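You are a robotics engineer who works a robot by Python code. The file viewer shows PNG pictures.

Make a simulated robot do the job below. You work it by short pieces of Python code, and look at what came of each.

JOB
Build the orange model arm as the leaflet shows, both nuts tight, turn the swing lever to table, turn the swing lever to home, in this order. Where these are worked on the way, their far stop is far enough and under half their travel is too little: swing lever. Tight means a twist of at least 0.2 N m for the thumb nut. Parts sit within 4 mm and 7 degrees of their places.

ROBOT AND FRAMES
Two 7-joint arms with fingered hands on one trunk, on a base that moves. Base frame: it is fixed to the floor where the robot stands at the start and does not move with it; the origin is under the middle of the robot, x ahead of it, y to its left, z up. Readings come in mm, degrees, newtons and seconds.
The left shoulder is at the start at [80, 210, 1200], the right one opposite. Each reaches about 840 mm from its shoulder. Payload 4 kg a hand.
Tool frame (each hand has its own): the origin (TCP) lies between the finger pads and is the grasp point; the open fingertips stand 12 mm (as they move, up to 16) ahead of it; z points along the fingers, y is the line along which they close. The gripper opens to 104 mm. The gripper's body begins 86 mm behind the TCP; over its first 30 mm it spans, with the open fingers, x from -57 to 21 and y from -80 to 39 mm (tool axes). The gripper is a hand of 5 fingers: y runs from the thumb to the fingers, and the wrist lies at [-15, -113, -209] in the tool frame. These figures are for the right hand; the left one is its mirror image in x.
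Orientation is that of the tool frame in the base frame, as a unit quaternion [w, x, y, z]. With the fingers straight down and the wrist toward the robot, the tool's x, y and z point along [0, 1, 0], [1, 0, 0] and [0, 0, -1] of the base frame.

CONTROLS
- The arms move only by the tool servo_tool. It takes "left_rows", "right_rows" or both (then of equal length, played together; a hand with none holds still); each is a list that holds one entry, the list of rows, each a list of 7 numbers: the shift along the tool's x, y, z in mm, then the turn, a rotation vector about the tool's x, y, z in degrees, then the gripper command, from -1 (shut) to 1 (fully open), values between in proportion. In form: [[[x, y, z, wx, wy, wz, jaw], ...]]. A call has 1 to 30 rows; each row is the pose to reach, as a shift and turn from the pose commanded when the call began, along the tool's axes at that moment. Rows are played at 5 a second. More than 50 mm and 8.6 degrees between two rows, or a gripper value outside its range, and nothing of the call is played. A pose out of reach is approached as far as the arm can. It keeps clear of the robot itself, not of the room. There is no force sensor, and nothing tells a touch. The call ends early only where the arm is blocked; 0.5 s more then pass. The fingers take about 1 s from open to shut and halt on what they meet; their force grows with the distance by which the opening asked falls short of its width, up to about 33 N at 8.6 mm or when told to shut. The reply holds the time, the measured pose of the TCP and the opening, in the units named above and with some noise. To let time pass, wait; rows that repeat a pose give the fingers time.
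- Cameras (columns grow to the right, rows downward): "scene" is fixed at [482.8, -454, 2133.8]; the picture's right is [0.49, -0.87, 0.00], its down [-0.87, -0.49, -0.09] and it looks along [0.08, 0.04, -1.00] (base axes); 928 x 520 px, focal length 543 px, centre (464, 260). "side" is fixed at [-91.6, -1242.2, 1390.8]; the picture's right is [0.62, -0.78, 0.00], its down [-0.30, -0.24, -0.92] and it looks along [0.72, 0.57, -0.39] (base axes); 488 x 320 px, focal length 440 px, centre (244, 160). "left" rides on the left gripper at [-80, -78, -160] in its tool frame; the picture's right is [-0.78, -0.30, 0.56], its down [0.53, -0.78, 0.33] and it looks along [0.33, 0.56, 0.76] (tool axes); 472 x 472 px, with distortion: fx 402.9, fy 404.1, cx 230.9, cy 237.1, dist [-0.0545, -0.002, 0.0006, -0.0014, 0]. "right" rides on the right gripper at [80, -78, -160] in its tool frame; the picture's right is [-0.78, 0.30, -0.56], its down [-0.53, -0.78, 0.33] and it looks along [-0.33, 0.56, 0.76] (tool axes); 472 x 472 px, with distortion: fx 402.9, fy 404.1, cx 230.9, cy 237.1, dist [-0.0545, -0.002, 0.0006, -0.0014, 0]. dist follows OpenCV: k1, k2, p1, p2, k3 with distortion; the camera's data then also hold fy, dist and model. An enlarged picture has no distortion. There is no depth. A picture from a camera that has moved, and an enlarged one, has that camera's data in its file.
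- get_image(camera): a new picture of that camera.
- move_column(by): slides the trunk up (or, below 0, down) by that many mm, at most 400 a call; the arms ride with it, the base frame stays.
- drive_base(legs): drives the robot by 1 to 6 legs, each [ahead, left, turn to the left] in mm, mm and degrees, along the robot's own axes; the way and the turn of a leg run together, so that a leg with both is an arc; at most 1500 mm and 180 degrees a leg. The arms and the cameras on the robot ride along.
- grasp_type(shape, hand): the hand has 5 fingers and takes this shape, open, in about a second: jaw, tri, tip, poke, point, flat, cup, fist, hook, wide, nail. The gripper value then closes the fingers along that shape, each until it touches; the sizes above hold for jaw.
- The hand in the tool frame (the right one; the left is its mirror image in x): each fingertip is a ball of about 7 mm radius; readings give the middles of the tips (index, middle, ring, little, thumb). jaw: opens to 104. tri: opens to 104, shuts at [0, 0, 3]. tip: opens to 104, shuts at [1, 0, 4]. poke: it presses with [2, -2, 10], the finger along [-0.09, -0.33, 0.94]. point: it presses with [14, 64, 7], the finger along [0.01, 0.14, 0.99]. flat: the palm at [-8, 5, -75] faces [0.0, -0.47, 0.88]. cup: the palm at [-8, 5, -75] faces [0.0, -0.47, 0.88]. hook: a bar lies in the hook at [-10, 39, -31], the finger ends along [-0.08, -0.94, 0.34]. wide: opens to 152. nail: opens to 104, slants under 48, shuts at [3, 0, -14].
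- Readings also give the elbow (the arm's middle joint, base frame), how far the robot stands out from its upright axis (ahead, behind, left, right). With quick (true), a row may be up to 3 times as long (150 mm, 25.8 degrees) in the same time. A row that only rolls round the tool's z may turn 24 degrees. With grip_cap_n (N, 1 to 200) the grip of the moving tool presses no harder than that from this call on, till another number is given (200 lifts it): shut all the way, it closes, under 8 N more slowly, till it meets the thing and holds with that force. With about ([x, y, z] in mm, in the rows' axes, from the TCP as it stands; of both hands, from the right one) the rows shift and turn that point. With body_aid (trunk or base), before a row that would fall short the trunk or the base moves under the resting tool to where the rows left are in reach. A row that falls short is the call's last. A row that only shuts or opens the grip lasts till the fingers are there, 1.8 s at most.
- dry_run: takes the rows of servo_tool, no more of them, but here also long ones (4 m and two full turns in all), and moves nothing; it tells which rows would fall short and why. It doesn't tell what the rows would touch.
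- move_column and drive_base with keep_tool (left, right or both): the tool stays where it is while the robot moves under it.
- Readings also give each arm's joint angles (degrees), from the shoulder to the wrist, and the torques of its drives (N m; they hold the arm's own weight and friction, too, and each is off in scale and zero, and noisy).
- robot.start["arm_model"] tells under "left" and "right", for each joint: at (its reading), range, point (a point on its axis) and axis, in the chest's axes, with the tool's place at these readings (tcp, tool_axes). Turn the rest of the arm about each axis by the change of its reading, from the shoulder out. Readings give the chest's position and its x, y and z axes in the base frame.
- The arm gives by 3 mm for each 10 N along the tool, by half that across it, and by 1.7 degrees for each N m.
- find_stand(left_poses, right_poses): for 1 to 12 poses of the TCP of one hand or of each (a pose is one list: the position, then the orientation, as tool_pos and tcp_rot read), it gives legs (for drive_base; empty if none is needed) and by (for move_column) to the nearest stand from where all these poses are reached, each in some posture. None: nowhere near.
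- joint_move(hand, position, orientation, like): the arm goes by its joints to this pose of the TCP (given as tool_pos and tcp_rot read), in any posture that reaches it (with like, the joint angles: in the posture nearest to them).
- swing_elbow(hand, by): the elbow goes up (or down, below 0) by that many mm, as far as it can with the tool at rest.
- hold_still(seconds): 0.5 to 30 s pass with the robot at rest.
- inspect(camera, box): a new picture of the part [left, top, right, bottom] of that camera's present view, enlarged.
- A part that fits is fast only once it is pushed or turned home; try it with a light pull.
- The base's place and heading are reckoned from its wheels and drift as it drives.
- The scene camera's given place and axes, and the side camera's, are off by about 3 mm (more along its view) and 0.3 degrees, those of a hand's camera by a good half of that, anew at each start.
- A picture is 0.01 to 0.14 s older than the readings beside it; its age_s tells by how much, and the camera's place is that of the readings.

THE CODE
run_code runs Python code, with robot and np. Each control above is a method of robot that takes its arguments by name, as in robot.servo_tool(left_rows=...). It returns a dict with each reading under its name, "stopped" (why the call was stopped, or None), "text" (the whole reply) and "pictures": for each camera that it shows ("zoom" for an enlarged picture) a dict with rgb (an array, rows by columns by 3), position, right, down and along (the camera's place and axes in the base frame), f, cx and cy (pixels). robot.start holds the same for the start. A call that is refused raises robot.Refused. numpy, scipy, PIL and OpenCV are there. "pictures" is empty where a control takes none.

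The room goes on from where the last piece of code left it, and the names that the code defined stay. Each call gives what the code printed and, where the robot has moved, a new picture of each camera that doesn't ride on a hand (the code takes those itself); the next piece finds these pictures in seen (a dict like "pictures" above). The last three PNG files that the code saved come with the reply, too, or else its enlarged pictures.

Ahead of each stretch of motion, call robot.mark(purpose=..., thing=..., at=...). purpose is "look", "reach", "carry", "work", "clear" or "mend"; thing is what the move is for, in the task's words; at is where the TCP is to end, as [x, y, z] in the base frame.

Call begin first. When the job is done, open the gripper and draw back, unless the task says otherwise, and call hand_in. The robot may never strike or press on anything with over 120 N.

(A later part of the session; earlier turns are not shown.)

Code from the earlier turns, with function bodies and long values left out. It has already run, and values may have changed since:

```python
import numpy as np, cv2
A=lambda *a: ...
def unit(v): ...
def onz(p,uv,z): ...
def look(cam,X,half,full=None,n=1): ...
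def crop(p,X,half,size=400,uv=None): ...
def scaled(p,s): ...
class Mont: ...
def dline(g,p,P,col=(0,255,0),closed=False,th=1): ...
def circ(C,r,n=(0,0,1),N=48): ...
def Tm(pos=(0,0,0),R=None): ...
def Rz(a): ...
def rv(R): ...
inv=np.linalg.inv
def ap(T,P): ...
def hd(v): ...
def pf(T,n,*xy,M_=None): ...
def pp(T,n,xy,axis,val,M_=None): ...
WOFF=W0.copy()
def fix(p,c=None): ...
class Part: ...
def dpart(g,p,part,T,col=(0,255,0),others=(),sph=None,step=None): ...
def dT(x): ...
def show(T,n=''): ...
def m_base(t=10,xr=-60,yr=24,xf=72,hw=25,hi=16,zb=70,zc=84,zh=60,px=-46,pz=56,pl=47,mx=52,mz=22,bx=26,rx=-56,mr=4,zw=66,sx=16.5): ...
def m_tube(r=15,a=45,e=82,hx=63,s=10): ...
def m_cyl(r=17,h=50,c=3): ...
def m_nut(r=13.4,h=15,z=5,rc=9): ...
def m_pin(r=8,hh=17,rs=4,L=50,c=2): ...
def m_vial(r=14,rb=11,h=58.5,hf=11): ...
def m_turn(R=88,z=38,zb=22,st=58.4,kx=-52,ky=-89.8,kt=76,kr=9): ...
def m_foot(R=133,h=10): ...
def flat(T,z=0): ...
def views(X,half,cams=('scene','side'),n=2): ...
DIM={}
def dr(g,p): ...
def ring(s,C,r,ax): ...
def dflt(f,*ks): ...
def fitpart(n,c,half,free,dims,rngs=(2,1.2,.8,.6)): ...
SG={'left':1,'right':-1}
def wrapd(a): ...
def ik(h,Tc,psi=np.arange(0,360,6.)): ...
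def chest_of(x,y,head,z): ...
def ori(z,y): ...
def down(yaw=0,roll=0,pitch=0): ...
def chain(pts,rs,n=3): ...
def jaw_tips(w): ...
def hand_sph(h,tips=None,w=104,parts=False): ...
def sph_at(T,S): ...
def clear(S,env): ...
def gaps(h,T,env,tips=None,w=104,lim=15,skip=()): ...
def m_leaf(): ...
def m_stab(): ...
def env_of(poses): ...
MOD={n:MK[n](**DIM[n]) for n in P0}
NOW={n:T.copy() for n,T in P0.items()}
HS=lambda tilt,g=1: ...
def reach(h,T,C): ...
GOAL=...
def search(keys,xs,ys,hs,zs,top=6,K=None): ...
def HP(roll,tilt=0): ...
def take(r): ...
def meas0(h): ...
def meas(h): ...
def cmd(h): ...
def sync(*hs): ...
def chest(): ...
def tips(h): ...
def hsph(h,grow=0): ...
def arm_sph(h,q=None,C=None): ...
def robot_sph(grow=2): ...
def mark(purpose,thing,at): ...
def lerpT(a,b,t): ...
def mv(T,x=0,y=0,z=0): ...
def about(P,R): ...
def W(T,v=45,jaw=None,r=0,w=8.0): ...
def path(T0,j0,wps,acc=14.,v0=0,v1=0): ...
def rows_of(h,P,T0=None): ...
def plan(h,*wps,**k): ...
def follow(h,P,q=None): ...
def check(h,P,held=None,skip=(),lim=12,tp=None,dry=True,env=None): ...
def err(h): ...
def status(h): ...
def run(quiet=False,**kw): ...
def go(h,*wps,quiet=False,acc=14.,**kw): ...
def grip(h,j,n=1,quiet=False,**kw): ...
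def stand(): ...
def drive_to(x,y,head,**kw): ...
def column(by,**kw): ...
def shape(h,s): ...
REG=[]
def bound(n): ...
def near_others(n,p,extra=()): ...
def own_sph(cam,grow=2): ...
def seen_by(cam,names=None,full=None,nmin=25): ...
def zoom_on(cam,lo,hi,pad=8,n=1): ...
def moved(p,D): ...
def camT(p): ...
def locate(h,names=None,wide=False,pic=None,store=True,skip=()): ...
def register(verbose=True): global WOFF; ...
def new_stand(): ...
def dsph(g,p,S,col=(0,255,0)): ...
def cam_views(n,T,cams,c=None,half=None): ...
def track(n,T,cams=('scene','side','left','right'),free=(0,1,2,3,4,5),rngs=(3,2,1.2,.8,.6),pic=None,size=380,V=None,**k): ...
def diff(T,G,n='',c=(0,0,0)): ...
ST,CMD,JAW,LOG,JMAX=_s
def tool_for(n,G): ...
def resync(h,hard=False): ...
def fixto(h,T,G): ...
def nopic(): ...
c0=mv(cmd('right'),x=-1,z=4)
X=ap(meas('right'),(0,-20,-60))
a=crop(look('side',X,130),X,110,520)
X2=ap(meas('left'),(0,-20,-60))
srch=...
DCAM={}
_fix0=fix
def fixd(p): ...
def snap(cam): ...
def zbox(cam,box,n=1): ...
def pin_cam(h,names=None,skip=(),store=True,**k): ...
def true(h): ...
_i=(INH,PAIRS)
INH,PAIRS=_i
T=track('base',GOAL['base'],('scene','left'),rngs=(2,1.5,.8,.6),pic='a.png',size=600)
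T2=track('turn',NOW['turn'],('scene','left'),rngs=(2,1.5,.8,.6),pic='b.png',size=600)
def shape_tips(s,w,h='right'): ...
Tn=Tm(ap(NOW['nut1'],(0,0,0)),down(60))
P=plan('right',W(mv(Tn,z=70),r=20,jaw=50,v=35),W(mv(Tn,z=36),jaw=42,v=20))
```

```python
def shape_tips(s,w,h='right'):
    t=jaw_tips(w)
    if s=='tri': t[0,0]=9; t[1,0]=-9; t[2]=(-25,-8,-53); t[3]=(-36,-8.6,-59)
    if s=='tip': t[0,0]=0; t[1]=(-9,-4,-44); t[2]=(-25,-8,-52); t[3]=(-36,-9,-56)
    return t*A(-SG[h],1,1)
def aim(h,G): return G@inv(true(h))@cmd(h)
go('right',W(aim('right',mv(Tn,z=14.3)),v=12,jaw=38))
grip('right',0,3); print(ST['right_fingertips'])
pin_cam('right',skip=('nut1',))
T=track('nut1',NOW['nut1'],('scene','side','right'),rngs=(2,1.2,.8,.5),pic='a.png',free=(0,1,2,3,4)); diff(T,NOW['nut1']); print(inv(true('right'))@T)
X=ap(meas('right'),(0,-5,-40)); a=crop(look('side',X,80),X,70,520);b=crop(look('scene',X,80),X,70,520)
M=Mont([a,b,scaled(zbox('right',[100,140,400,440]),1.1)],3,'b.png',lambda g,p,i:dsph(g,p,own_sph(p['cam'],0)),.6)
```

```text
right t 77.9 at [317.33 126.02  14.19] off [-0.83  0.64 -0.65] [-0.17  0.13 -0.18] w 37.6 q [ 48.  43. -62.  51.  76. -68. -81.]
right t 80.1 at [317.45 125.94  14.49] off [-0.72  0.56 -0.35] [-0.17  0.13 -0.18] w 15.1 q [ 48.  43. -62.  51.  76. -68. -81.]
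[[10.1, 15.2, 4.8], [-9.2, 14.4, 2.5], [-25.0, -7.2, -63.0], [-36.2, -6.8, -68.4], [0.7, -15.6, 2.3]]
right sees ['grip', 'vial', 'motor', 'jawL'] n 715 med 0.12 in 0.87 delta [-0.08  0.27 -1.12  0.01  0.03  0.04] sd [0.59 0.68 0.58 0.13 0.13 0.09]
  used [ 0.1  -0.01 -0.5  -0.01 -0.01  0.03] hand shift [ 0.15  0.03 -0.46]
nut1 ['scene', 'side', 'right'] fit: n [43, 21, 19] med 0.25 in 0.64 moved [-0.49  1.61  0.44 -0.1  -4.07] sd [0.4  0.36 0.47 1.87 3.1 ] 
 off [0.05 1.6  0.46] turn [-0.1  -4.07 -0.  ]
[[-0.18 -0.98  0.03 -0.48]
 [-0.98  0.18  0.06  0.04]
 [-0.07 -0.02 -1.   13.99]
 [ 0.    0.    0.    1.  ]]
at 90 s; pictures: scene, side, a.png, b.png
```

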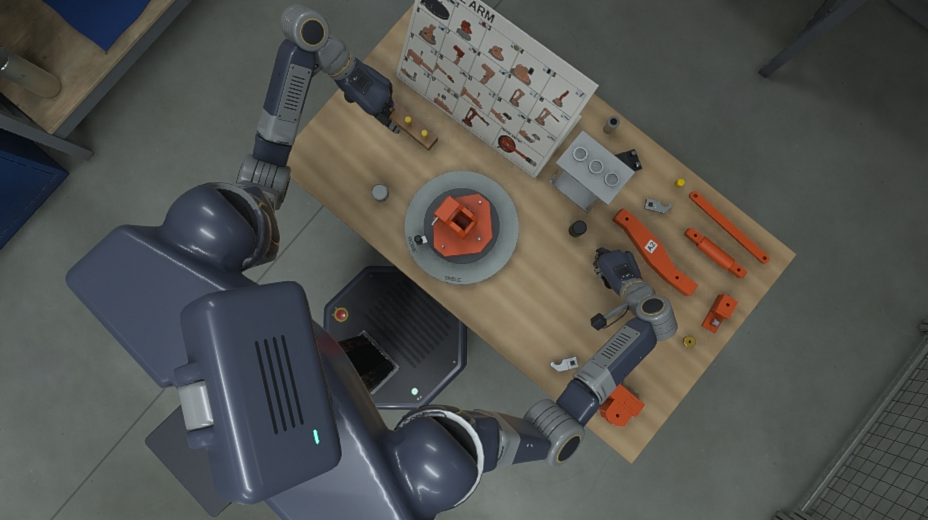

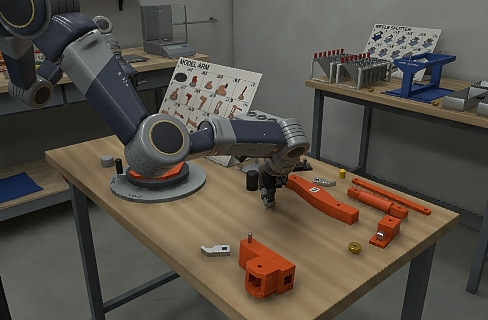

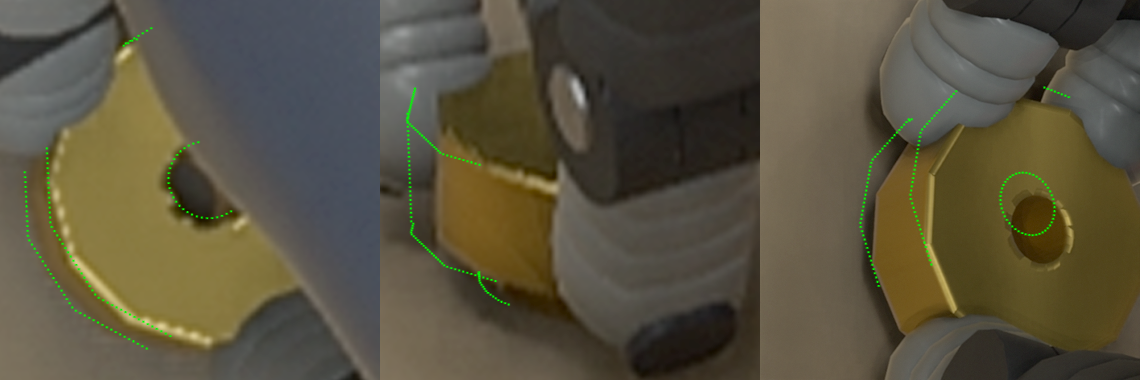

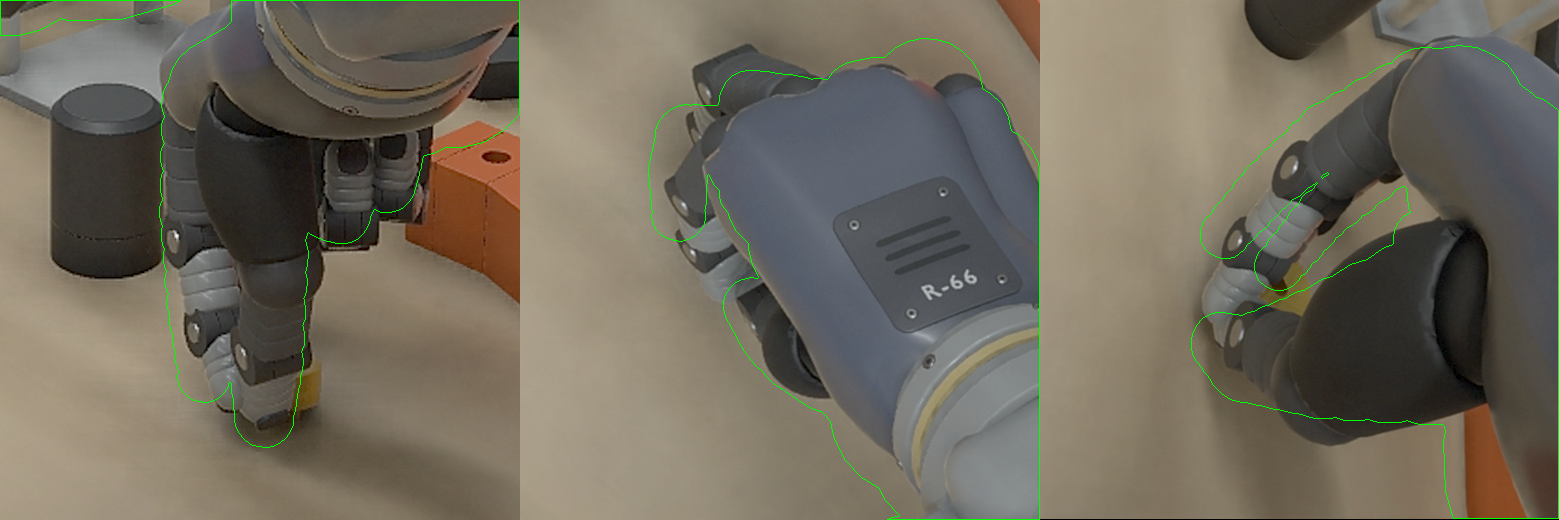

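```python
take(robot.hold_still(seconds=0.5)); status('right'); print(ST['right_fingertips'])
X=ap(NOW['nut1'],(0,0,12)); a=crop(look('side',X,80),X,40,520);b=crop(look('scene',X,80),X,40,520); c=crop(look('right',X,45),X,40,520); d=crop(look('left',X,60),X,50,520)
def dtips(g,p,h='right'):
    for t in ap(true(h),tips(h))[[0,1,4]]: dline(g,p,circ(t,7,t-p['position']),(255,0,255),True)
M=Mont([a,b,c],3,'b.png',lambda g,p,i:(dtips(g,p),dpart(g,p,MOD['nut1'],NOW['nut1'])),.6)
```

```text
right t 93.0 at [317.92 124.53  14.65] off [-0.25 -0.89 -0.15] [-0.15  0.25 -0.03] w 9.4 q [ 48.  43. -62.  51.  76. -68. -81.]
[[5.7, -6.4, -2.5], [-7.0, 21.0, 4.6], [-24.7, -4.4, -65.4], [-36.9, -5.8, -70.3], [-1.0, -8.3, 0.9]]
at 98 s; pictures: scene, side, b.png
```

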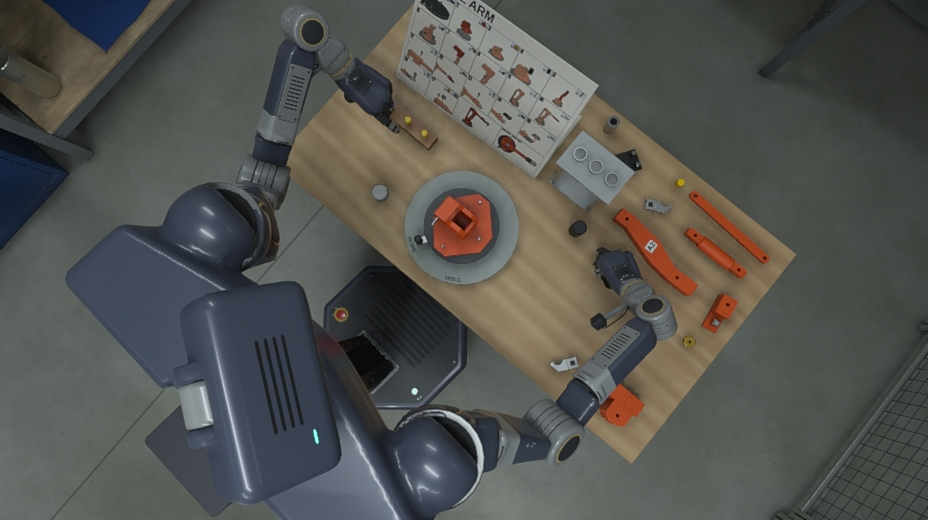

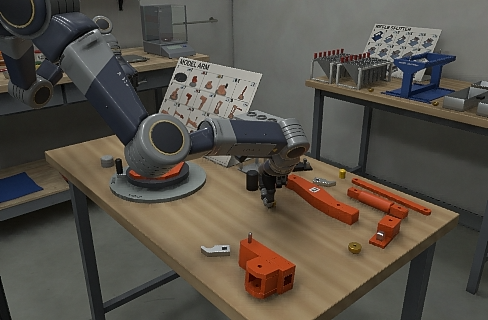

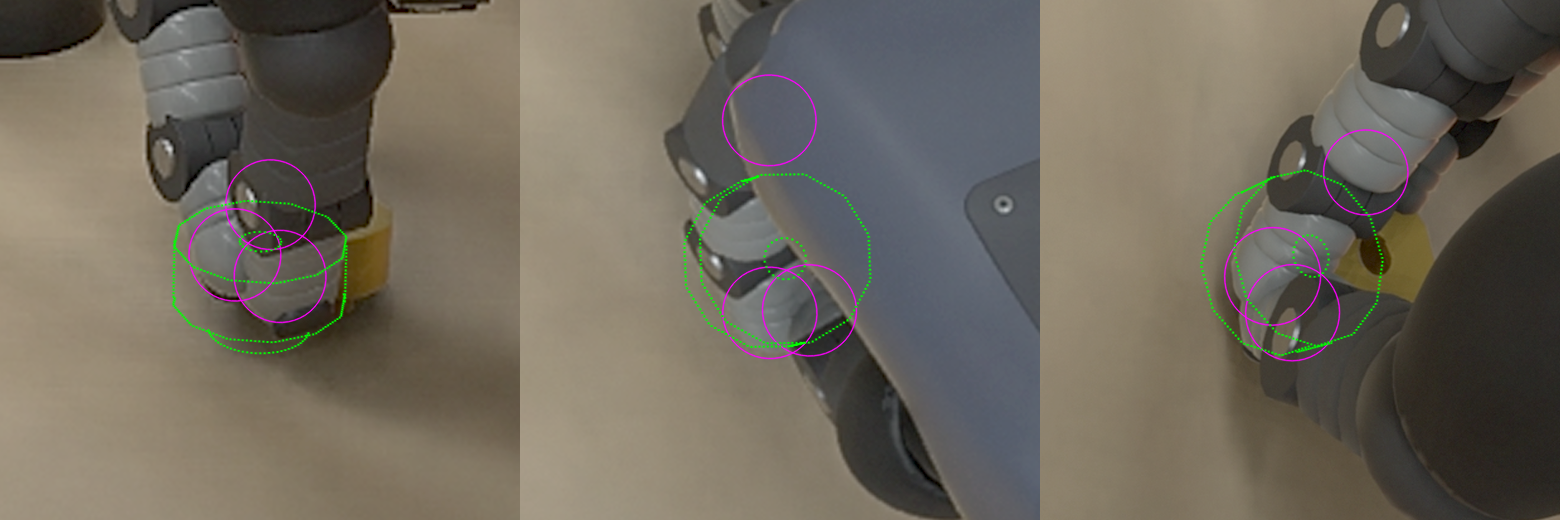

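```python
mark('mend','thumb nut',cmd('right'))
grip('right',50,3); print(ST['right_fingertips'])
X=ap(NOW['nut1'],(0,0,12)); a=crop(look('side',X,80),X,40,520);b=crop(look('scene',X,80),X,40,520); c=crop(look('right',X,45),X,40,520)
M=Mont([a,b,c],3,'b.png',lambda g,p,i:(dtips(g,p),dpart(g,p,MOD['nut1'],NOW['nut1'])),.6)
```

```text
right t 100.3 at [317.64 124.38  14.25] off [-0.53 -1.04 -0.55] [-0.02  0.34 -0.03] w 50.0 q [ 48.  43. -62.  51.  76. -68. -81.]
[[8.3, 31.8, 4.6], [-8.2, 32.3, 3.3], [-25.2, -6.6, -54.2], [-37.2, -8.3, -62.2], [0.2, -32.8, 3.3]]
at 104 s; pictures: scene, side, b.png
```

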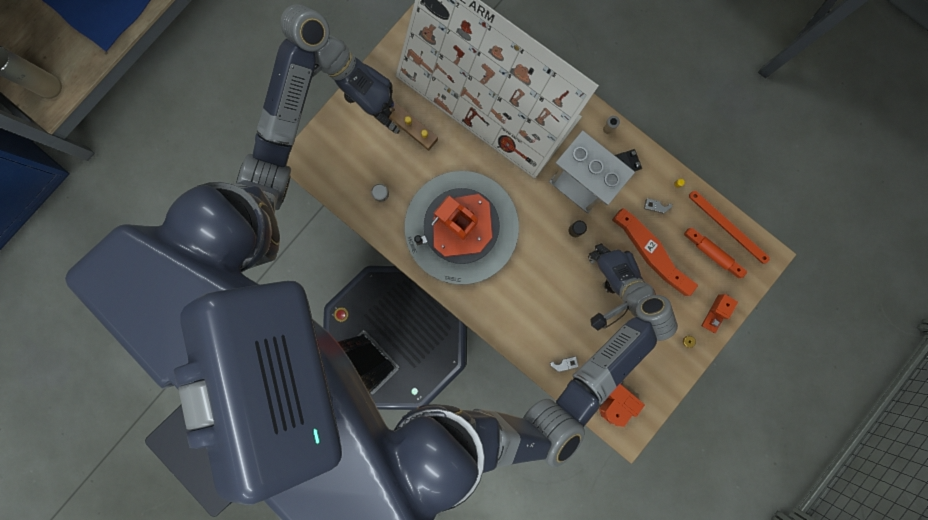

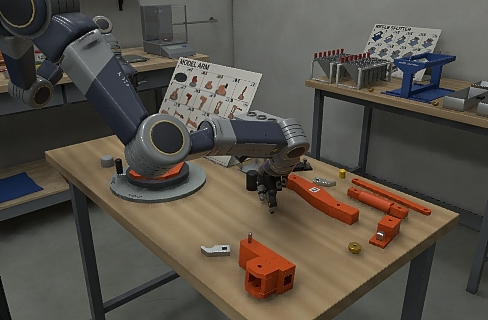

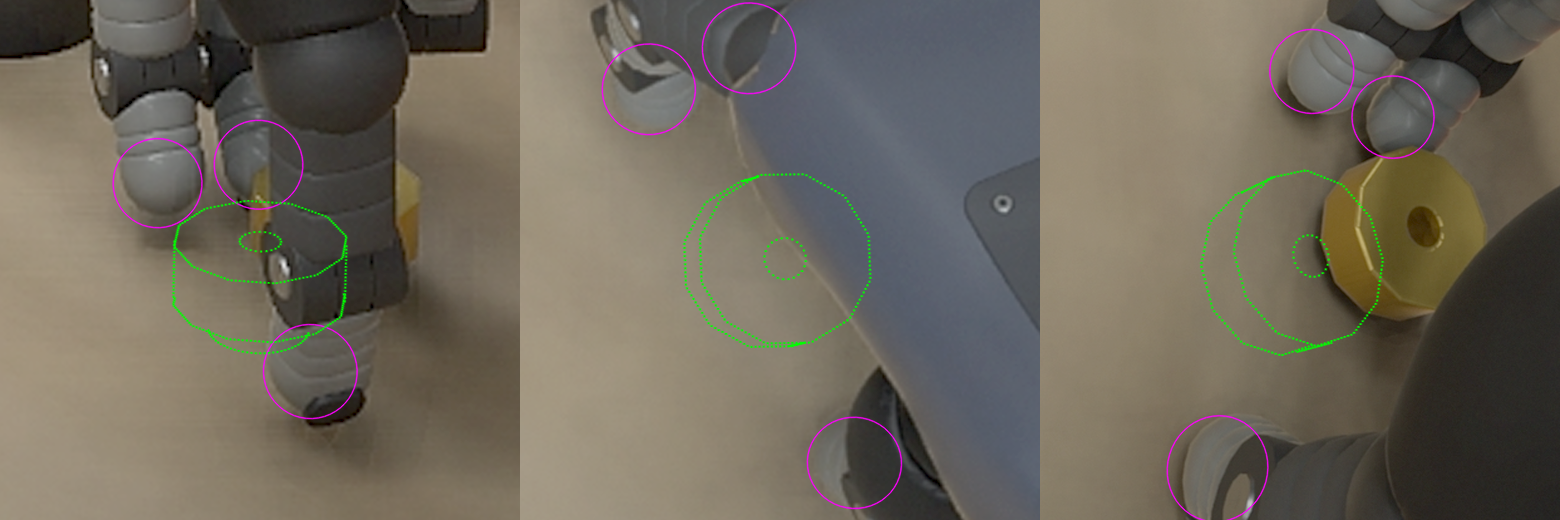

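```python
pin_cam('right',skip=('nut1',))
X=onz(c if False else M.ps[2],M(1425,227)[1],15.2); Tq=Tm((X[0],X[1],0))
best=None
def fit_nut(n,T,cams,free=(0,1),rngs=(2,1.2,.8,.5),pic=None):
    V=cam_views(n,T,cams)
    return track(n,T,V=V,free=tuple(free)+(5,),rngs=rngs,pic=pic,prior=(10,10,10,10,10,60))
NOW['nut1']=fit_nut('nut1',Tq,('right',)); show(NOW['nut1'])
Tn=Tm(NOW['nut1'][:3,3],down(60)); print(ap(inv(true('right')),Tn[:3,3]), gaps('right',mv(Tn,z=14.3),env_of(NOW),shape_tips('tri',50),lim=20))
go('right',W(aim('right',mv(Tn,z=14.0)),v=12,jaw=44))
grip('right',0,3,grip_cap_n=6); print(ST['right_fingertips'])
def nutpic(X,name='b.png',cams=('side','right'),half=32,part=None):
    return Mont([crop(look(c,X,half*1.15),X,half,480) for c in cams],4,name,lambda g,p,i:(dtips(g,p),dpart(g,p,MOD[part[0]],part[1]) if part else 0),.6)
M=nutpic(ap(Tn,(0,0,12)),part=('nut1',NOW['nut1']))
take(robot.hold_still(seconds=1)); status('right'); print(ST['right_fingertips'])
```

```text
right sees ['grip', 'vial', 'motor', 'jawL'] n 710 med 0.11 in 0.87 delta [-0.78 -0.76 -1.18 -0.06  0.2   0.11] sd [0.58 0.67 0.61 0.14 0.14 0.09]
  used [-0.6  -0.73 -0.72 -0.07  0.05  0.09] hand shift [-0.46 -0.6  -0.69]
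nut1 ['right'] fit: n [91] med 0.15 in 0.90 moved [-0.67 -1.83 -2.99] sd [0.15 0.18 4.51] 
 pos [312.91 145.86   0.  ] ypr [-2.99  0.    0.  ]
[-17.18  14.69  13.5 ] {'table': (3.0, 'tip'), 'nut1': (12.0, 'tip')}
right t 113.3 at [315.09 149.58  15.92] off [1.19 2.08 0.67] [ 0.12  0.27 -0.25] w 43.6 q [ 42.  46. -60.  46.  77. -66. -81.]
right t 115.4 at [315.05 149.26  15.62] off [1.14 1.77 0.37] [ 0.14  0.38 -0.25] w 19.3 q [ 42.  46. -60.  46.  77. -66. -81.]
[[8.2, 18.3, 3.9], [-7.9, 15.0, 4.5], [-25.5, -7.0, -61.5], [-36.1, -6.6, -65.9], [1.2, -16.5, 3.0]]
right t 119.4 at [315.05 149.26  15.62] off [1.14 1.77 0.37] [ 0.14  0.38 -0.25] w 19.3 q [ 42.  46. -60.  46.  77. -66. -81.]
[[8.2, 18.3, 3.9], [-7.9, 15.0, 4.5], [-24.8, -5.3, -64.8], [-36.8, -6.1, -71.0], [1.2, -16.5, 3.0]]
at 120 s; pictures: scene, side, b.png
```

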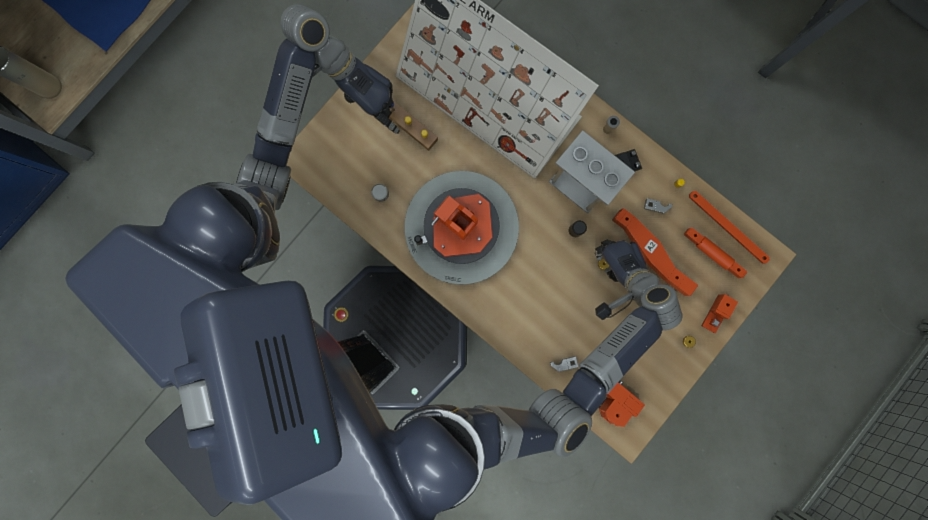

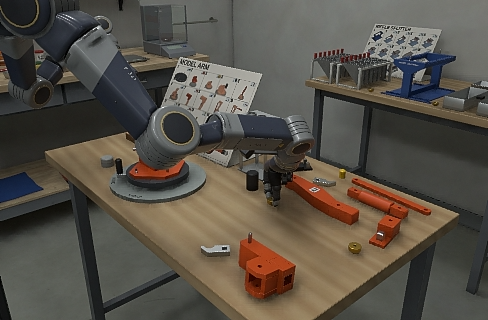

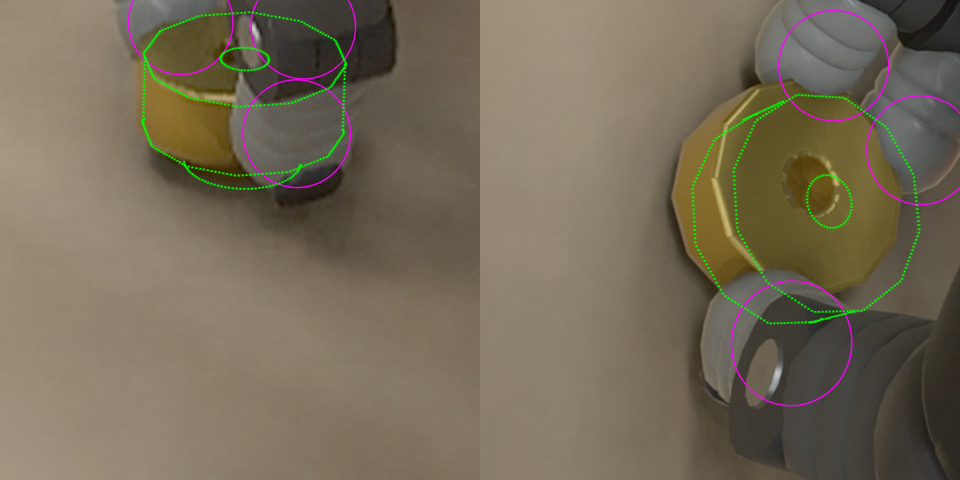

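```python
pin_cam('right',skip=('nut1',))
X=ap(meas('right'),(0,0,-35)); a=crop(look('side',X,80),X,62,520);b=crop(look('scene',X,80),X,62,520); d=crop(look('left',X,75),X,62,520)
M=Mont([a,b,d,scaled(zbox('right',[130,150,400,420]),1.1)],2,'b.png',lambda g,p,i:dsph(g,p,own_sph(p['cam'],0)),.55)
```

```text
right sees ['grip', 'vial', 'motor', 'turn'] n 546 med 0.18 in 0.79 delta [ 1.08  2.03  0.07  0.14 -0.83 -0.09] sd [0.65 0.88 0.8  0.14 0.27 0.1 ]
  used [ 1.    1.72  0.85  0.1  -0.09 -0.1 ] hand shift [0.86 1.41 0.99]
at 129 s; pictures: b.png
```

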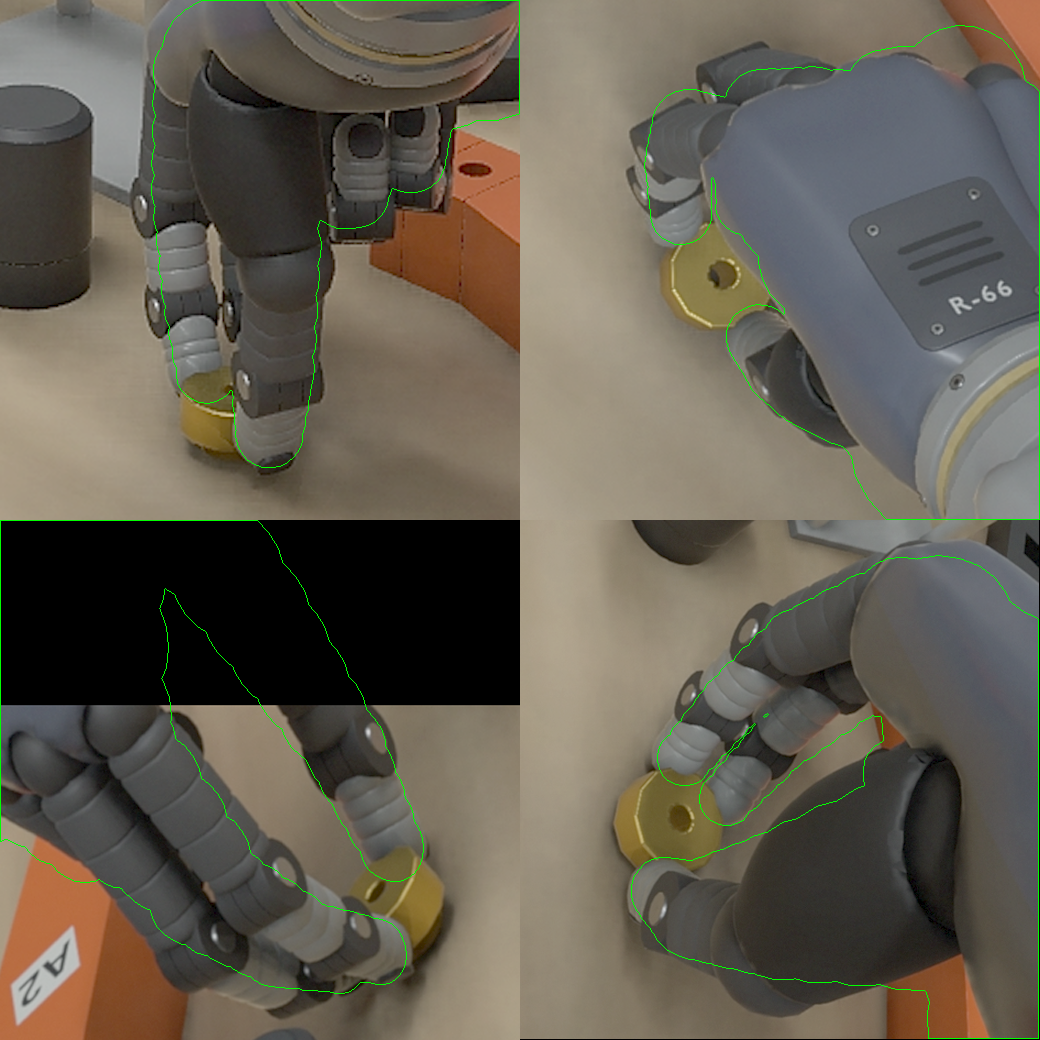

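```python
Tt=true('right')
pf(Tt,'iPIP',(141,204),(643,158),(286,872),(750,631));pf(Tt,'iDIP',(155,311),(641,195),(359,924),(690,694));pf(Tt,'tIP',(245,385),(762,384),(373,738),(657,911))
pf(Tt,'tMCP',(286,268),(775,962));pf(Tt,'mPIP',(711,91),(219,938));pf(Tt,'mDIP',(230,312),(315,990)); pf(Tt,'iMCP',(185,75),(125,742),(890,590)); pf(Tt,'thumb base',(255,85),(935,850))
pp(Tt,'ringPIP low',(360,241),0,-25)
```

```text
iPIP [ 22.9   34.23 -33.56] 1.01
iDIP [20.72 26.31 -9.05] 0.48
tIP [ 11.54 -27.45 -15.32] 0.75
tMCP [  5.19 -38.26 -51.06] 0.31
mPIP [  1.28  43.39 -30.19] 0.04
mDIP [ 0.45 33.36 -2.44] 0.83
iMCP [ 12.98  31.76 -71.02] 2.06
thumb base [ 11.59 -27.76 -91.76] 1.17
ringPIP low [-25.     6.45 -33.23]
at 131 s; pictures: none, as the robot has not moved
```

```python
srch+='''
FB=A([(12,31.5,-71),(-9,31,-75),(-27,29,-73),(-44,22,-80),(11,-28,-92)]); FLN=[(39,24.5,17),(45.5,27,18.5),(42,25,18),(36,21,17),(42.5,37.5,21.5)]
_TH=np.radians(np.arange(0,120,1.))
_CH=[(np.array([l[0]+l[1]*np.cos(_TH)+l[2]*np.cos(_TH*k),l[1]*np.sin(_TH)+l[2]*np.sin(_TH*k)])) for l,k in zip(FLN,(1.9,1.9,1.9,1.9,1.5))]
def hand_sph(h,tips=None,w=104,parts=False):
    m=A(-SG[h],1,1); tips=jaw_tips(w) if tips is None else A(tips)*m; S=[]; tag=[]
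    for i in range(5):
        v=tips[i]-FB[i]; L=np.linalg.norm(v); v/=L; n=unit(np.cross(v,(1,0,0)))*(1 if i<4 else -1); k=np.abs(np.hypot(*_CH[i])-L).argmin(); a=np.arctan2(_CH[i][1,k],_CH[i][0,k])
        p1=FB[i]+FLN[i][0]*(v*np.cos(a)+n*np.sin(a)); b=a-_TH[k]; p2=p1+FLN[i][1]*(v*np.cos(b)+n*np.sin(b))
        c=chain([FB[i],p1,p2,tips[i]],[9.5,9.3,8.5,7] if i<4 else [15,11.8,9.5,7.5],4); S+=c; tag+=['f%d'%i if i<4 else 'th']*(len(c)-2)+['tip']*2
    for x in(-42,-28,-12,5): c=chain([(x,24,-78),(x,-15,-98),(x*.8-3,-50,-115)],[14,16,22]); S+=c; tag+=['palm']*len(c)
    c=chain([(-15,-58,-133),(-15,-88,-175)],[37,37])+chain([(-33,-113.5,-209),(3,-113.5,-209)],[38,38],2); S+=c; tag+=['wrist']*len(c)
    c=chain([(20,-72,-160),(70,-83,-168)],[6,6],5)+[(84,-85,-169,20)]; S+=c; tag+=['cam']*len(c)
    S=A(S); S[:,:3]*=m
    return (S,np.array(tag)) if parts else S
'''
open('held.py','w').write(srch); _i=(INH,PAIRS,DCAM); exec(srch); INH,PAIRS,DCAM=_i
T=fit_nut('nut1',NOW['nut1']@Tm((-1,2.5,0)),('scene','side','right'),rngs=(3,2,1.2,.8,.5),pic='a.png'); INH['nut1']=inv(true('right'))@T; print(INH['nut1'][:3,3])
e=env_of({k:v for k,v in NOW.items() if k!='nut1'})
def nut_tool(n,y,z,yaw):
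    R=down(yaw); T=Tm((0,y,z),R); return T@Tm(-INH[n][:3,3])
for z in(58,46):
    print(z,[(yaw,gaps('right',nut_tool('nut1',66,z,yaw),e,tips('right'),lim=30).get('base')) for yaw in range(30,151,15)])
```

```text
nut1 ['scene', 'side', 'right'] fit: n [69, 57, 89] med 0.20 in 0.74 moved [-0.3  -2.61  4.49] sd [0.14 0.11 2.55] 
[ 6.53  0.92 16.72]
58 [(30, (-2.9, 'th')), (45, (2.9, 'th')), (60, (8.8, 'th')), (75, (17.1, 'th')), (90, (17.2, 'tip')), (105, (17.2, 'tip')), (120, (10.2, 'f0')), (135, (3.4, 'f0')), (150, (-2.1, 'f0'))]
46 [(30, (-5.3, 'th')), (45, (0.8, 'th')), (60, (5.2, 'tip')), (75, (5.2, 'tip')), (90, (5.2, 'tip')), (105, (5.2, 'tip')), (120, (5.2, 'tip')), (135, (3.4, 'f0')), (150, (-3.8, 'f0'))]
at 136 s; pictures: a.png
```

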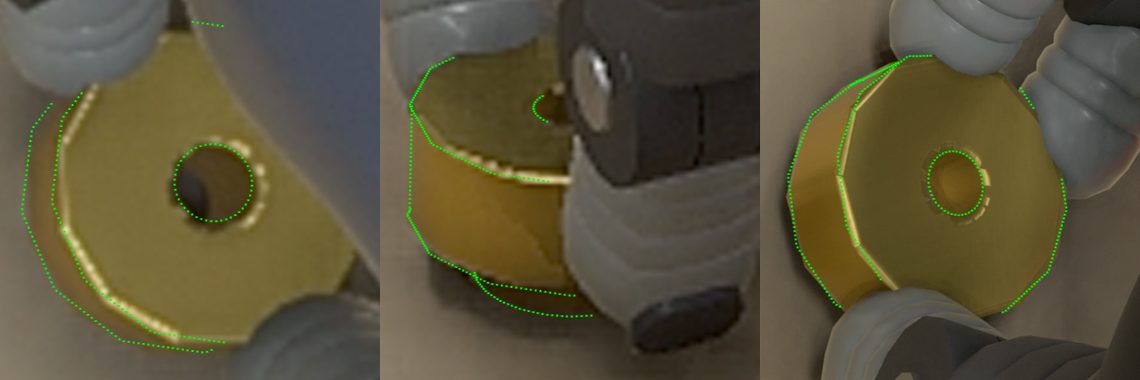

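```python
REG.pop(); DCAM.pop('right'); register(False)
T=track('nut1',T,('right',),free=(0,1,5),rngs=(1.5,.8,.5)); INH['nut1']=inv(meas('right'))@T; print(INH['nut1'][:3,3])
del NOW['nut1']
Th=nut_tool('nut1',66,65,128)
mark('carry','thumb nut',Th)
c0=cmd('right')
P=plan('right',W(mv(c0,z=12),v=8),W(mv(c0,x=-10,y=-15,z=80),v=30,r=40),W(mv(Th,x=60,y=15,z=45),v=40,r=40),W(mv(Th,z=14),v=25,r=10),W(Th,v=8))
check('right',P,held=('nut1',INH['nut1']),dry=False)
run(right=P); resync('right'); print(ST['right_fingertips'])
pin_cam('right'); pin_cam('left')
T0_=true('right')@INH['nut1']; T=track('nut1',T0_,pic='a.png',rngs=(2,1.2,.8,.5),prior=(10,10,10,5,5,60)); diff(T,T0_,'slip'); show(T)
M=nutpic(A(0,66,66),cams=('scene','left','right'),part=('nut1',T))
```

```text
nut1 ['right'] fit: n [89] med 0.11 in 0.80 moved [-0.72 -2.37  7.26] sd [0.15 0.12 2.58] 
[ 7.12  0.5  15.59]
right 17 rows; margin 23 end q [ -0.  54. -62.  47.  83. -86. -97.] gaps {'table/tip': (8.6, 0), 'table/held': (4.5, 0), 'base/f0': (6.6, 16), 'turn/held': (8.8, 16)}
right t 143.3 at [-4.34 73.99 81.59] off [-0.36  2.07  0.99] [ 0.05 -0.07 -0.27] w 19.3 q [  1.  56. -67.  48.  87. -84. -96.]
[[9.1, 16.8, 3.3], [-9.0, 14.3, 4.4], [-24.5, -3.7, -65.4], [-36.8, -6.1, -71.0], [-0.2, -18.3, 3.5]]
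right sees ['base', 'turn', 'gcap', 'blue1', 'blue2', 'foot', 'grip', 'motor', 'vial'] n 1790 med 0.15 in 0.85 delta [ 0.08  1.34 -0.39  0.06 -0.06  0.01] sd [0.18 0.09 0.24 0.07 0.06 0.04]
  used [-0.02  0.82 -0.33  0.06 -0.03 -0.01] hand shift [-0.06  0.77 -0.36]
left sees ['base', 'turn', 'foot', 'gcap', 'link', 'jawR', 'yel2', 'yel1', 'ycap'] n 3086 med 0.19 in 0.80 delta [-0.39  0.38 -0.4  -0.08 -0.07  0.04] sd [0.17 0.07 0.18 0.05 0.06 0.02]
  used [-0.29  0.27 -0.2  -0.03 -0.02  0.03] hand shift [-0.28  0.16 -0.25]
nut1 ['scene', 'side', 'right'] fit: n [57, 103, 88] med 0.22 in 0.69 moved [-2.04  1.66  0.25  0.16  0.16  1.47] sd [0.22 0.17 0.17 1.01 0.9  3.74] 
slip off [-2.06  1.68  0.25] turn [0.16 0.16 1.47]
 pos [-2.69 70.86 65.81] ypr [78.25 -0.21 -0.11]
at 165 s; pictures: scene, side, a.png, b.png
```

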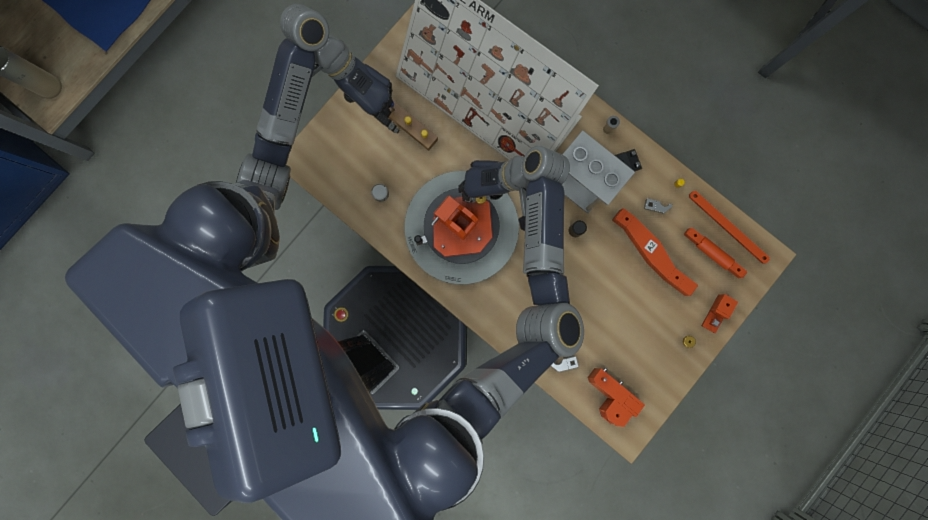

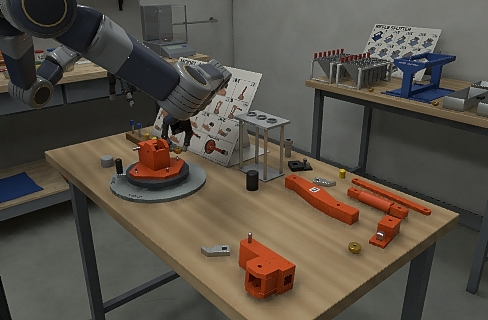

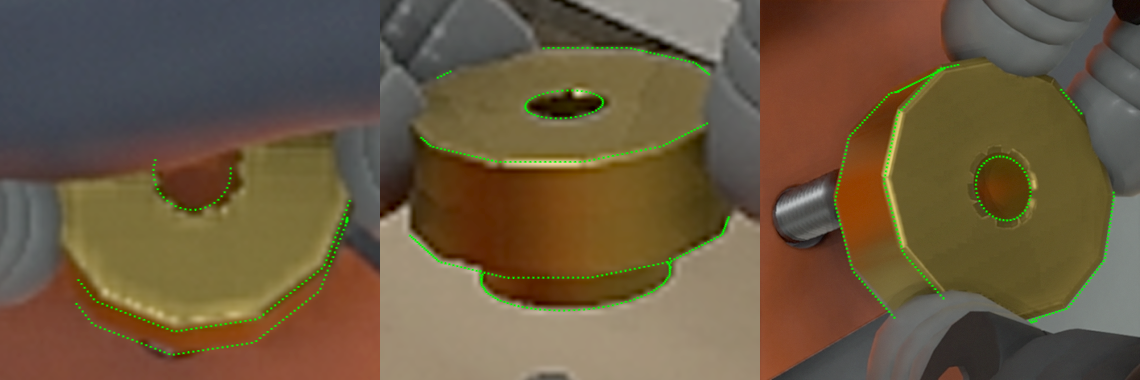

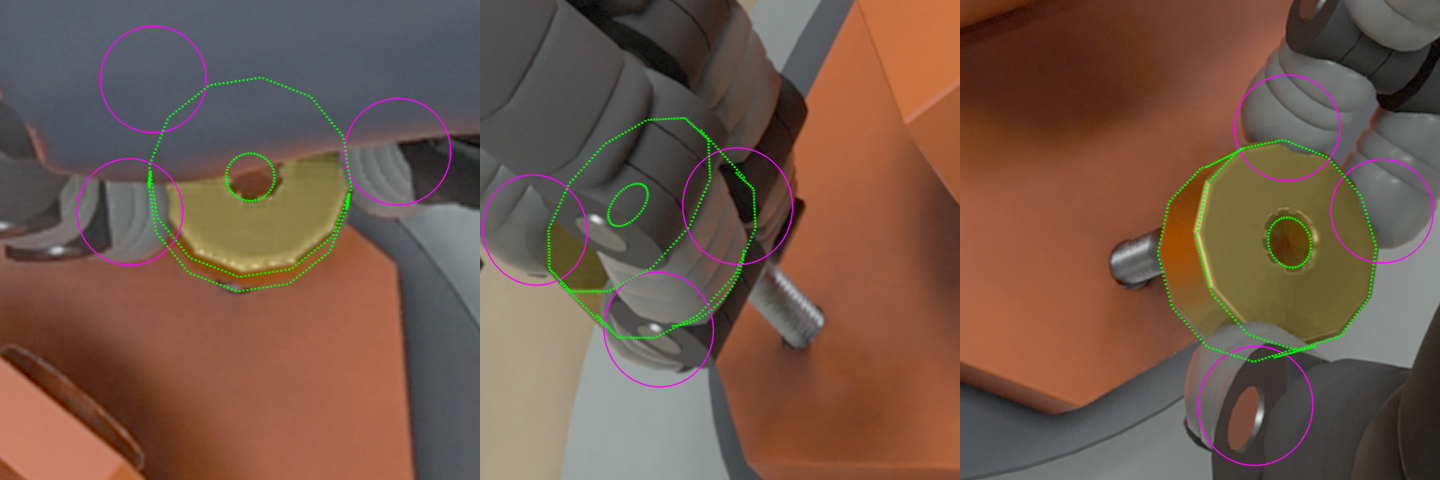

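```python
def nutfix(n,T,cams=('scene','side'),pic=None,free=(0,1,2,5),rngs=(2,1.2,.8,.5)):
    T=track(n,T,cams,pic=pic,free=free,rngs=rngs,prior=(10,10,10,5,5,60)); show(T); return T
T[:3,:3]=Rz(hd(T[:3,0])); T=nutfix('nut1',T)
STUD={'far':ap(NOW['turn'],(0,66,58.2)),'near':ap(NOW['turn'],(0,-66,58.2))}; print(STUD)
INH['nut1']=inv(meas('right'))@T
d=STUD['far']+A(0,0,2.2)-T[:3,3]
go('right',W(mv(cmd('right'),*d),v=4)); resync('right')
T=nutfix('nut1',meas('right')@INH['nut1'],pic='a.png'); print(T[:3,3]-STUD['far'])
```

```text
nut1 ['scene', 'side'] fit: n [53, 102] med 0.13 in 0.72 moved [-0.59  0.3  -0.32  1.14] sd [0.17 0.14 0.12 3.93] 
 pos [-3.28 71.16 65.49] ypr [79.39  0.    0.  ]
{'far': array([-0.09, 66.09, 58.2 ]), 'near': array([ -0.09, -65.91,  58.2 ])}
right t 170.4 at [-0.62 68.22 74.11] off [ 0.46  0.4  -1.65] [ 0.03 -0.1  -0.19] w 18.3 q [  2.  54. -67.  49.  86. -83. -96.]
nut1 ['scene', 'side'] fit: n [48, 94] med 0.16 in 0.75 moved [-0.99  0.57  1.56 -1.65] sd [0.24 0.16 0.15 4.09] 
 pos [-0.33 65.63 59.65] ypr [77.74  0.    0.  ]
[-0.24 -0.47  1.45]
at 172 s; pictures: scene, side, a.png
```

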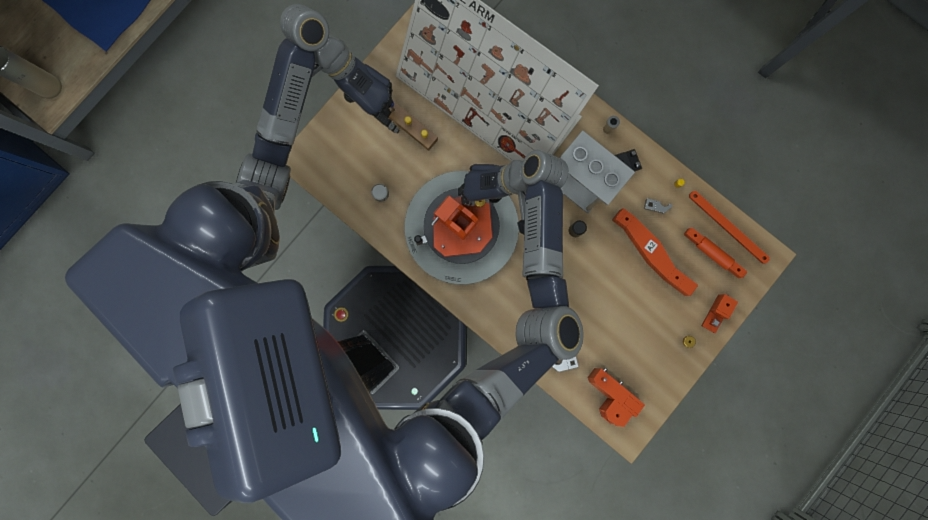

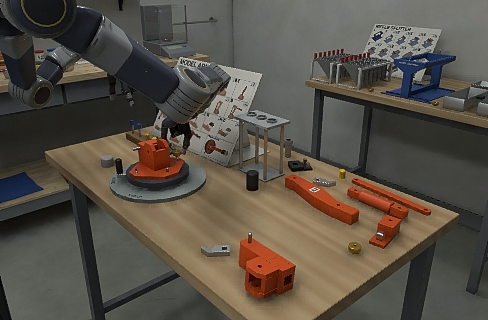

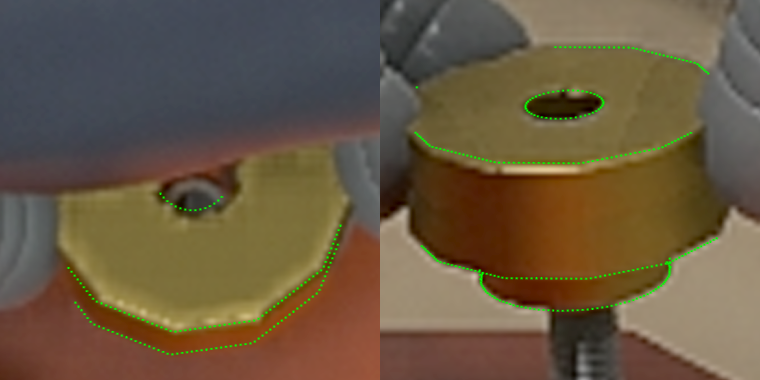

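```python
INH['nut1']=inv(cmd('right'))@T
mark('work','thumb nut',mv(cmd('right'),z=-5))
go('right',W(mv(cmd('right'),.25,.45,-1),v=1.5),W(mv(cmd('right'),.25,.45,-5),v=1.5))
T0_=cmd('right')@INH['nut1']; T=nutfix('nut1',mv(T0_,z=1),pic='a.png',free=(0,1,2,3,4,5)); print(T[:3,3]-STUD['far'],T[:3,3]-T0_[:3,3]); print(ST['right_fingertips'],ST['right_joint torques'])
```

```text
right t 174.8 at [-0.57 68.53 72.31] off [0.16 0.02 2.  ] [-0.02  0.05 -0.15] w 18.2 q [  2.  54. -67.  48.  86. -83. -96.]
nut1 ['scene', 'side'] fit: n [51, 94] med 0.16 in 0.79 moved [ 0.64 -0.48 -0.38  2.33  3.21 -0.62] sd [0.19 0.18 0.2  0.96 1.14 3.34] 
 pos [ 0.14 65.9  55.29] ypr [77.08 -1.58  3.64]
[ 0.23 -0.19 -2.91] [ 0.22 -0.17  0.64]
[[8.0, 16.7, 4.4], [-8.5, 14.2, 3.5], [-24.7, -3.6, -64.7], [-36.6, -5.2, -70.4], [0.1, -17.2, 3.1]] [-0.09, 14.74, 4.36, 3.81, 0.53, -0.38, 0.1]
at 177 s; pictures: scene, side, a.png
```

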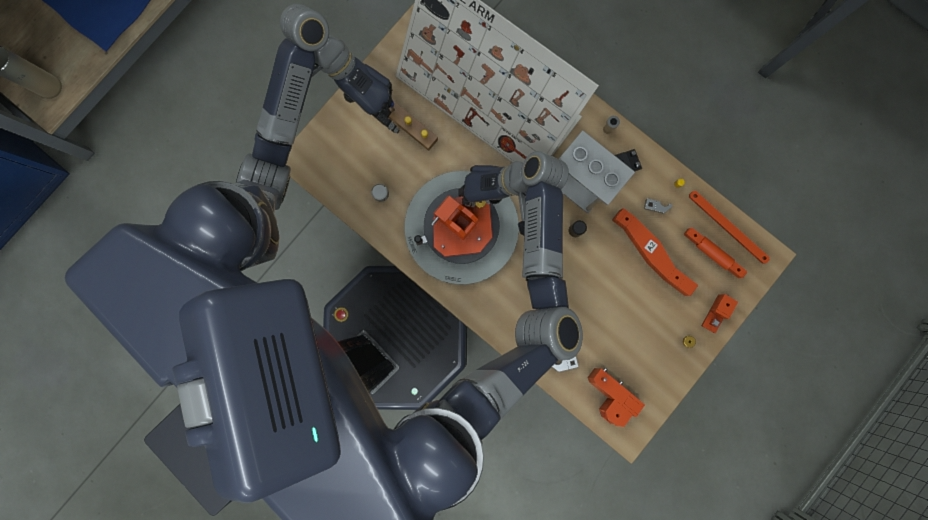

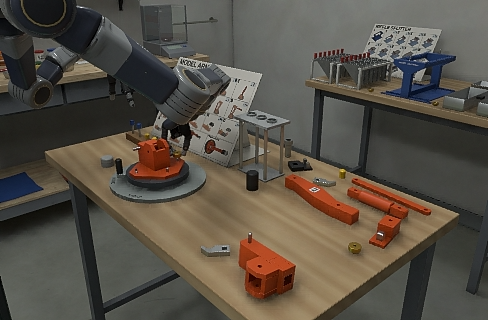

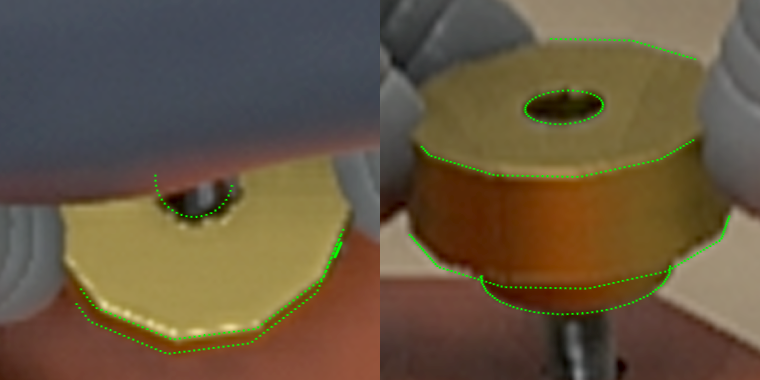

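```python
pin_cam('right')
T=nutfix('nut1',T,cams=('scene','side','right'),pic='a.png',free=(0,1,2,3,4,5))
T_=nutfix('nut1',T,cams=('right',),free=(0,1,2,3,4,5))
M=nutpic(A(0,66,60),cams=('side','left','right'),half=25)
```

```text
right sees ['base', 'turn', 'gcap', 'blue2', 'foot', 'vial', 'blue1', 'grip', 'motor'] n 1662 med 0.15 in 0.81 delta [-0.27  1.47 -1.36  0.04  0.04 -0.03] sd [0.17 0.1  0.26 0.09 0.08 0.04]
  used [-0.12  1.16 -1.09  0.06 -0.   -0.04] hand shift [-0.16  1.1  -1.15]
nut1 ['scene', 'side', 'right'] fit: n [52, 95, 82] med 0.15 in 0.82 moved [ 0.21 -0.09  0.13 -0.11 -1.11  0.58] sd [0.19 0.14 0.15 0.93 0.98 2.58] 
 pos [ 0.49 65.8  55.42] ypr [77.69 -1.71  2.53]
nut1 ['right'] fit: n [88] med 0.09 in 0.92 moved [ 1.78 -1.25  2.82  0.41 -2.88 -0.18] sd [0.97 0.2  1.43 1.62 1.59 3.22] 
 pos [ 2.65 64.6  58.24] ypr [77.61 -2.73 -0.2 ]
at 194 s; pictures: a.png, b.png
```

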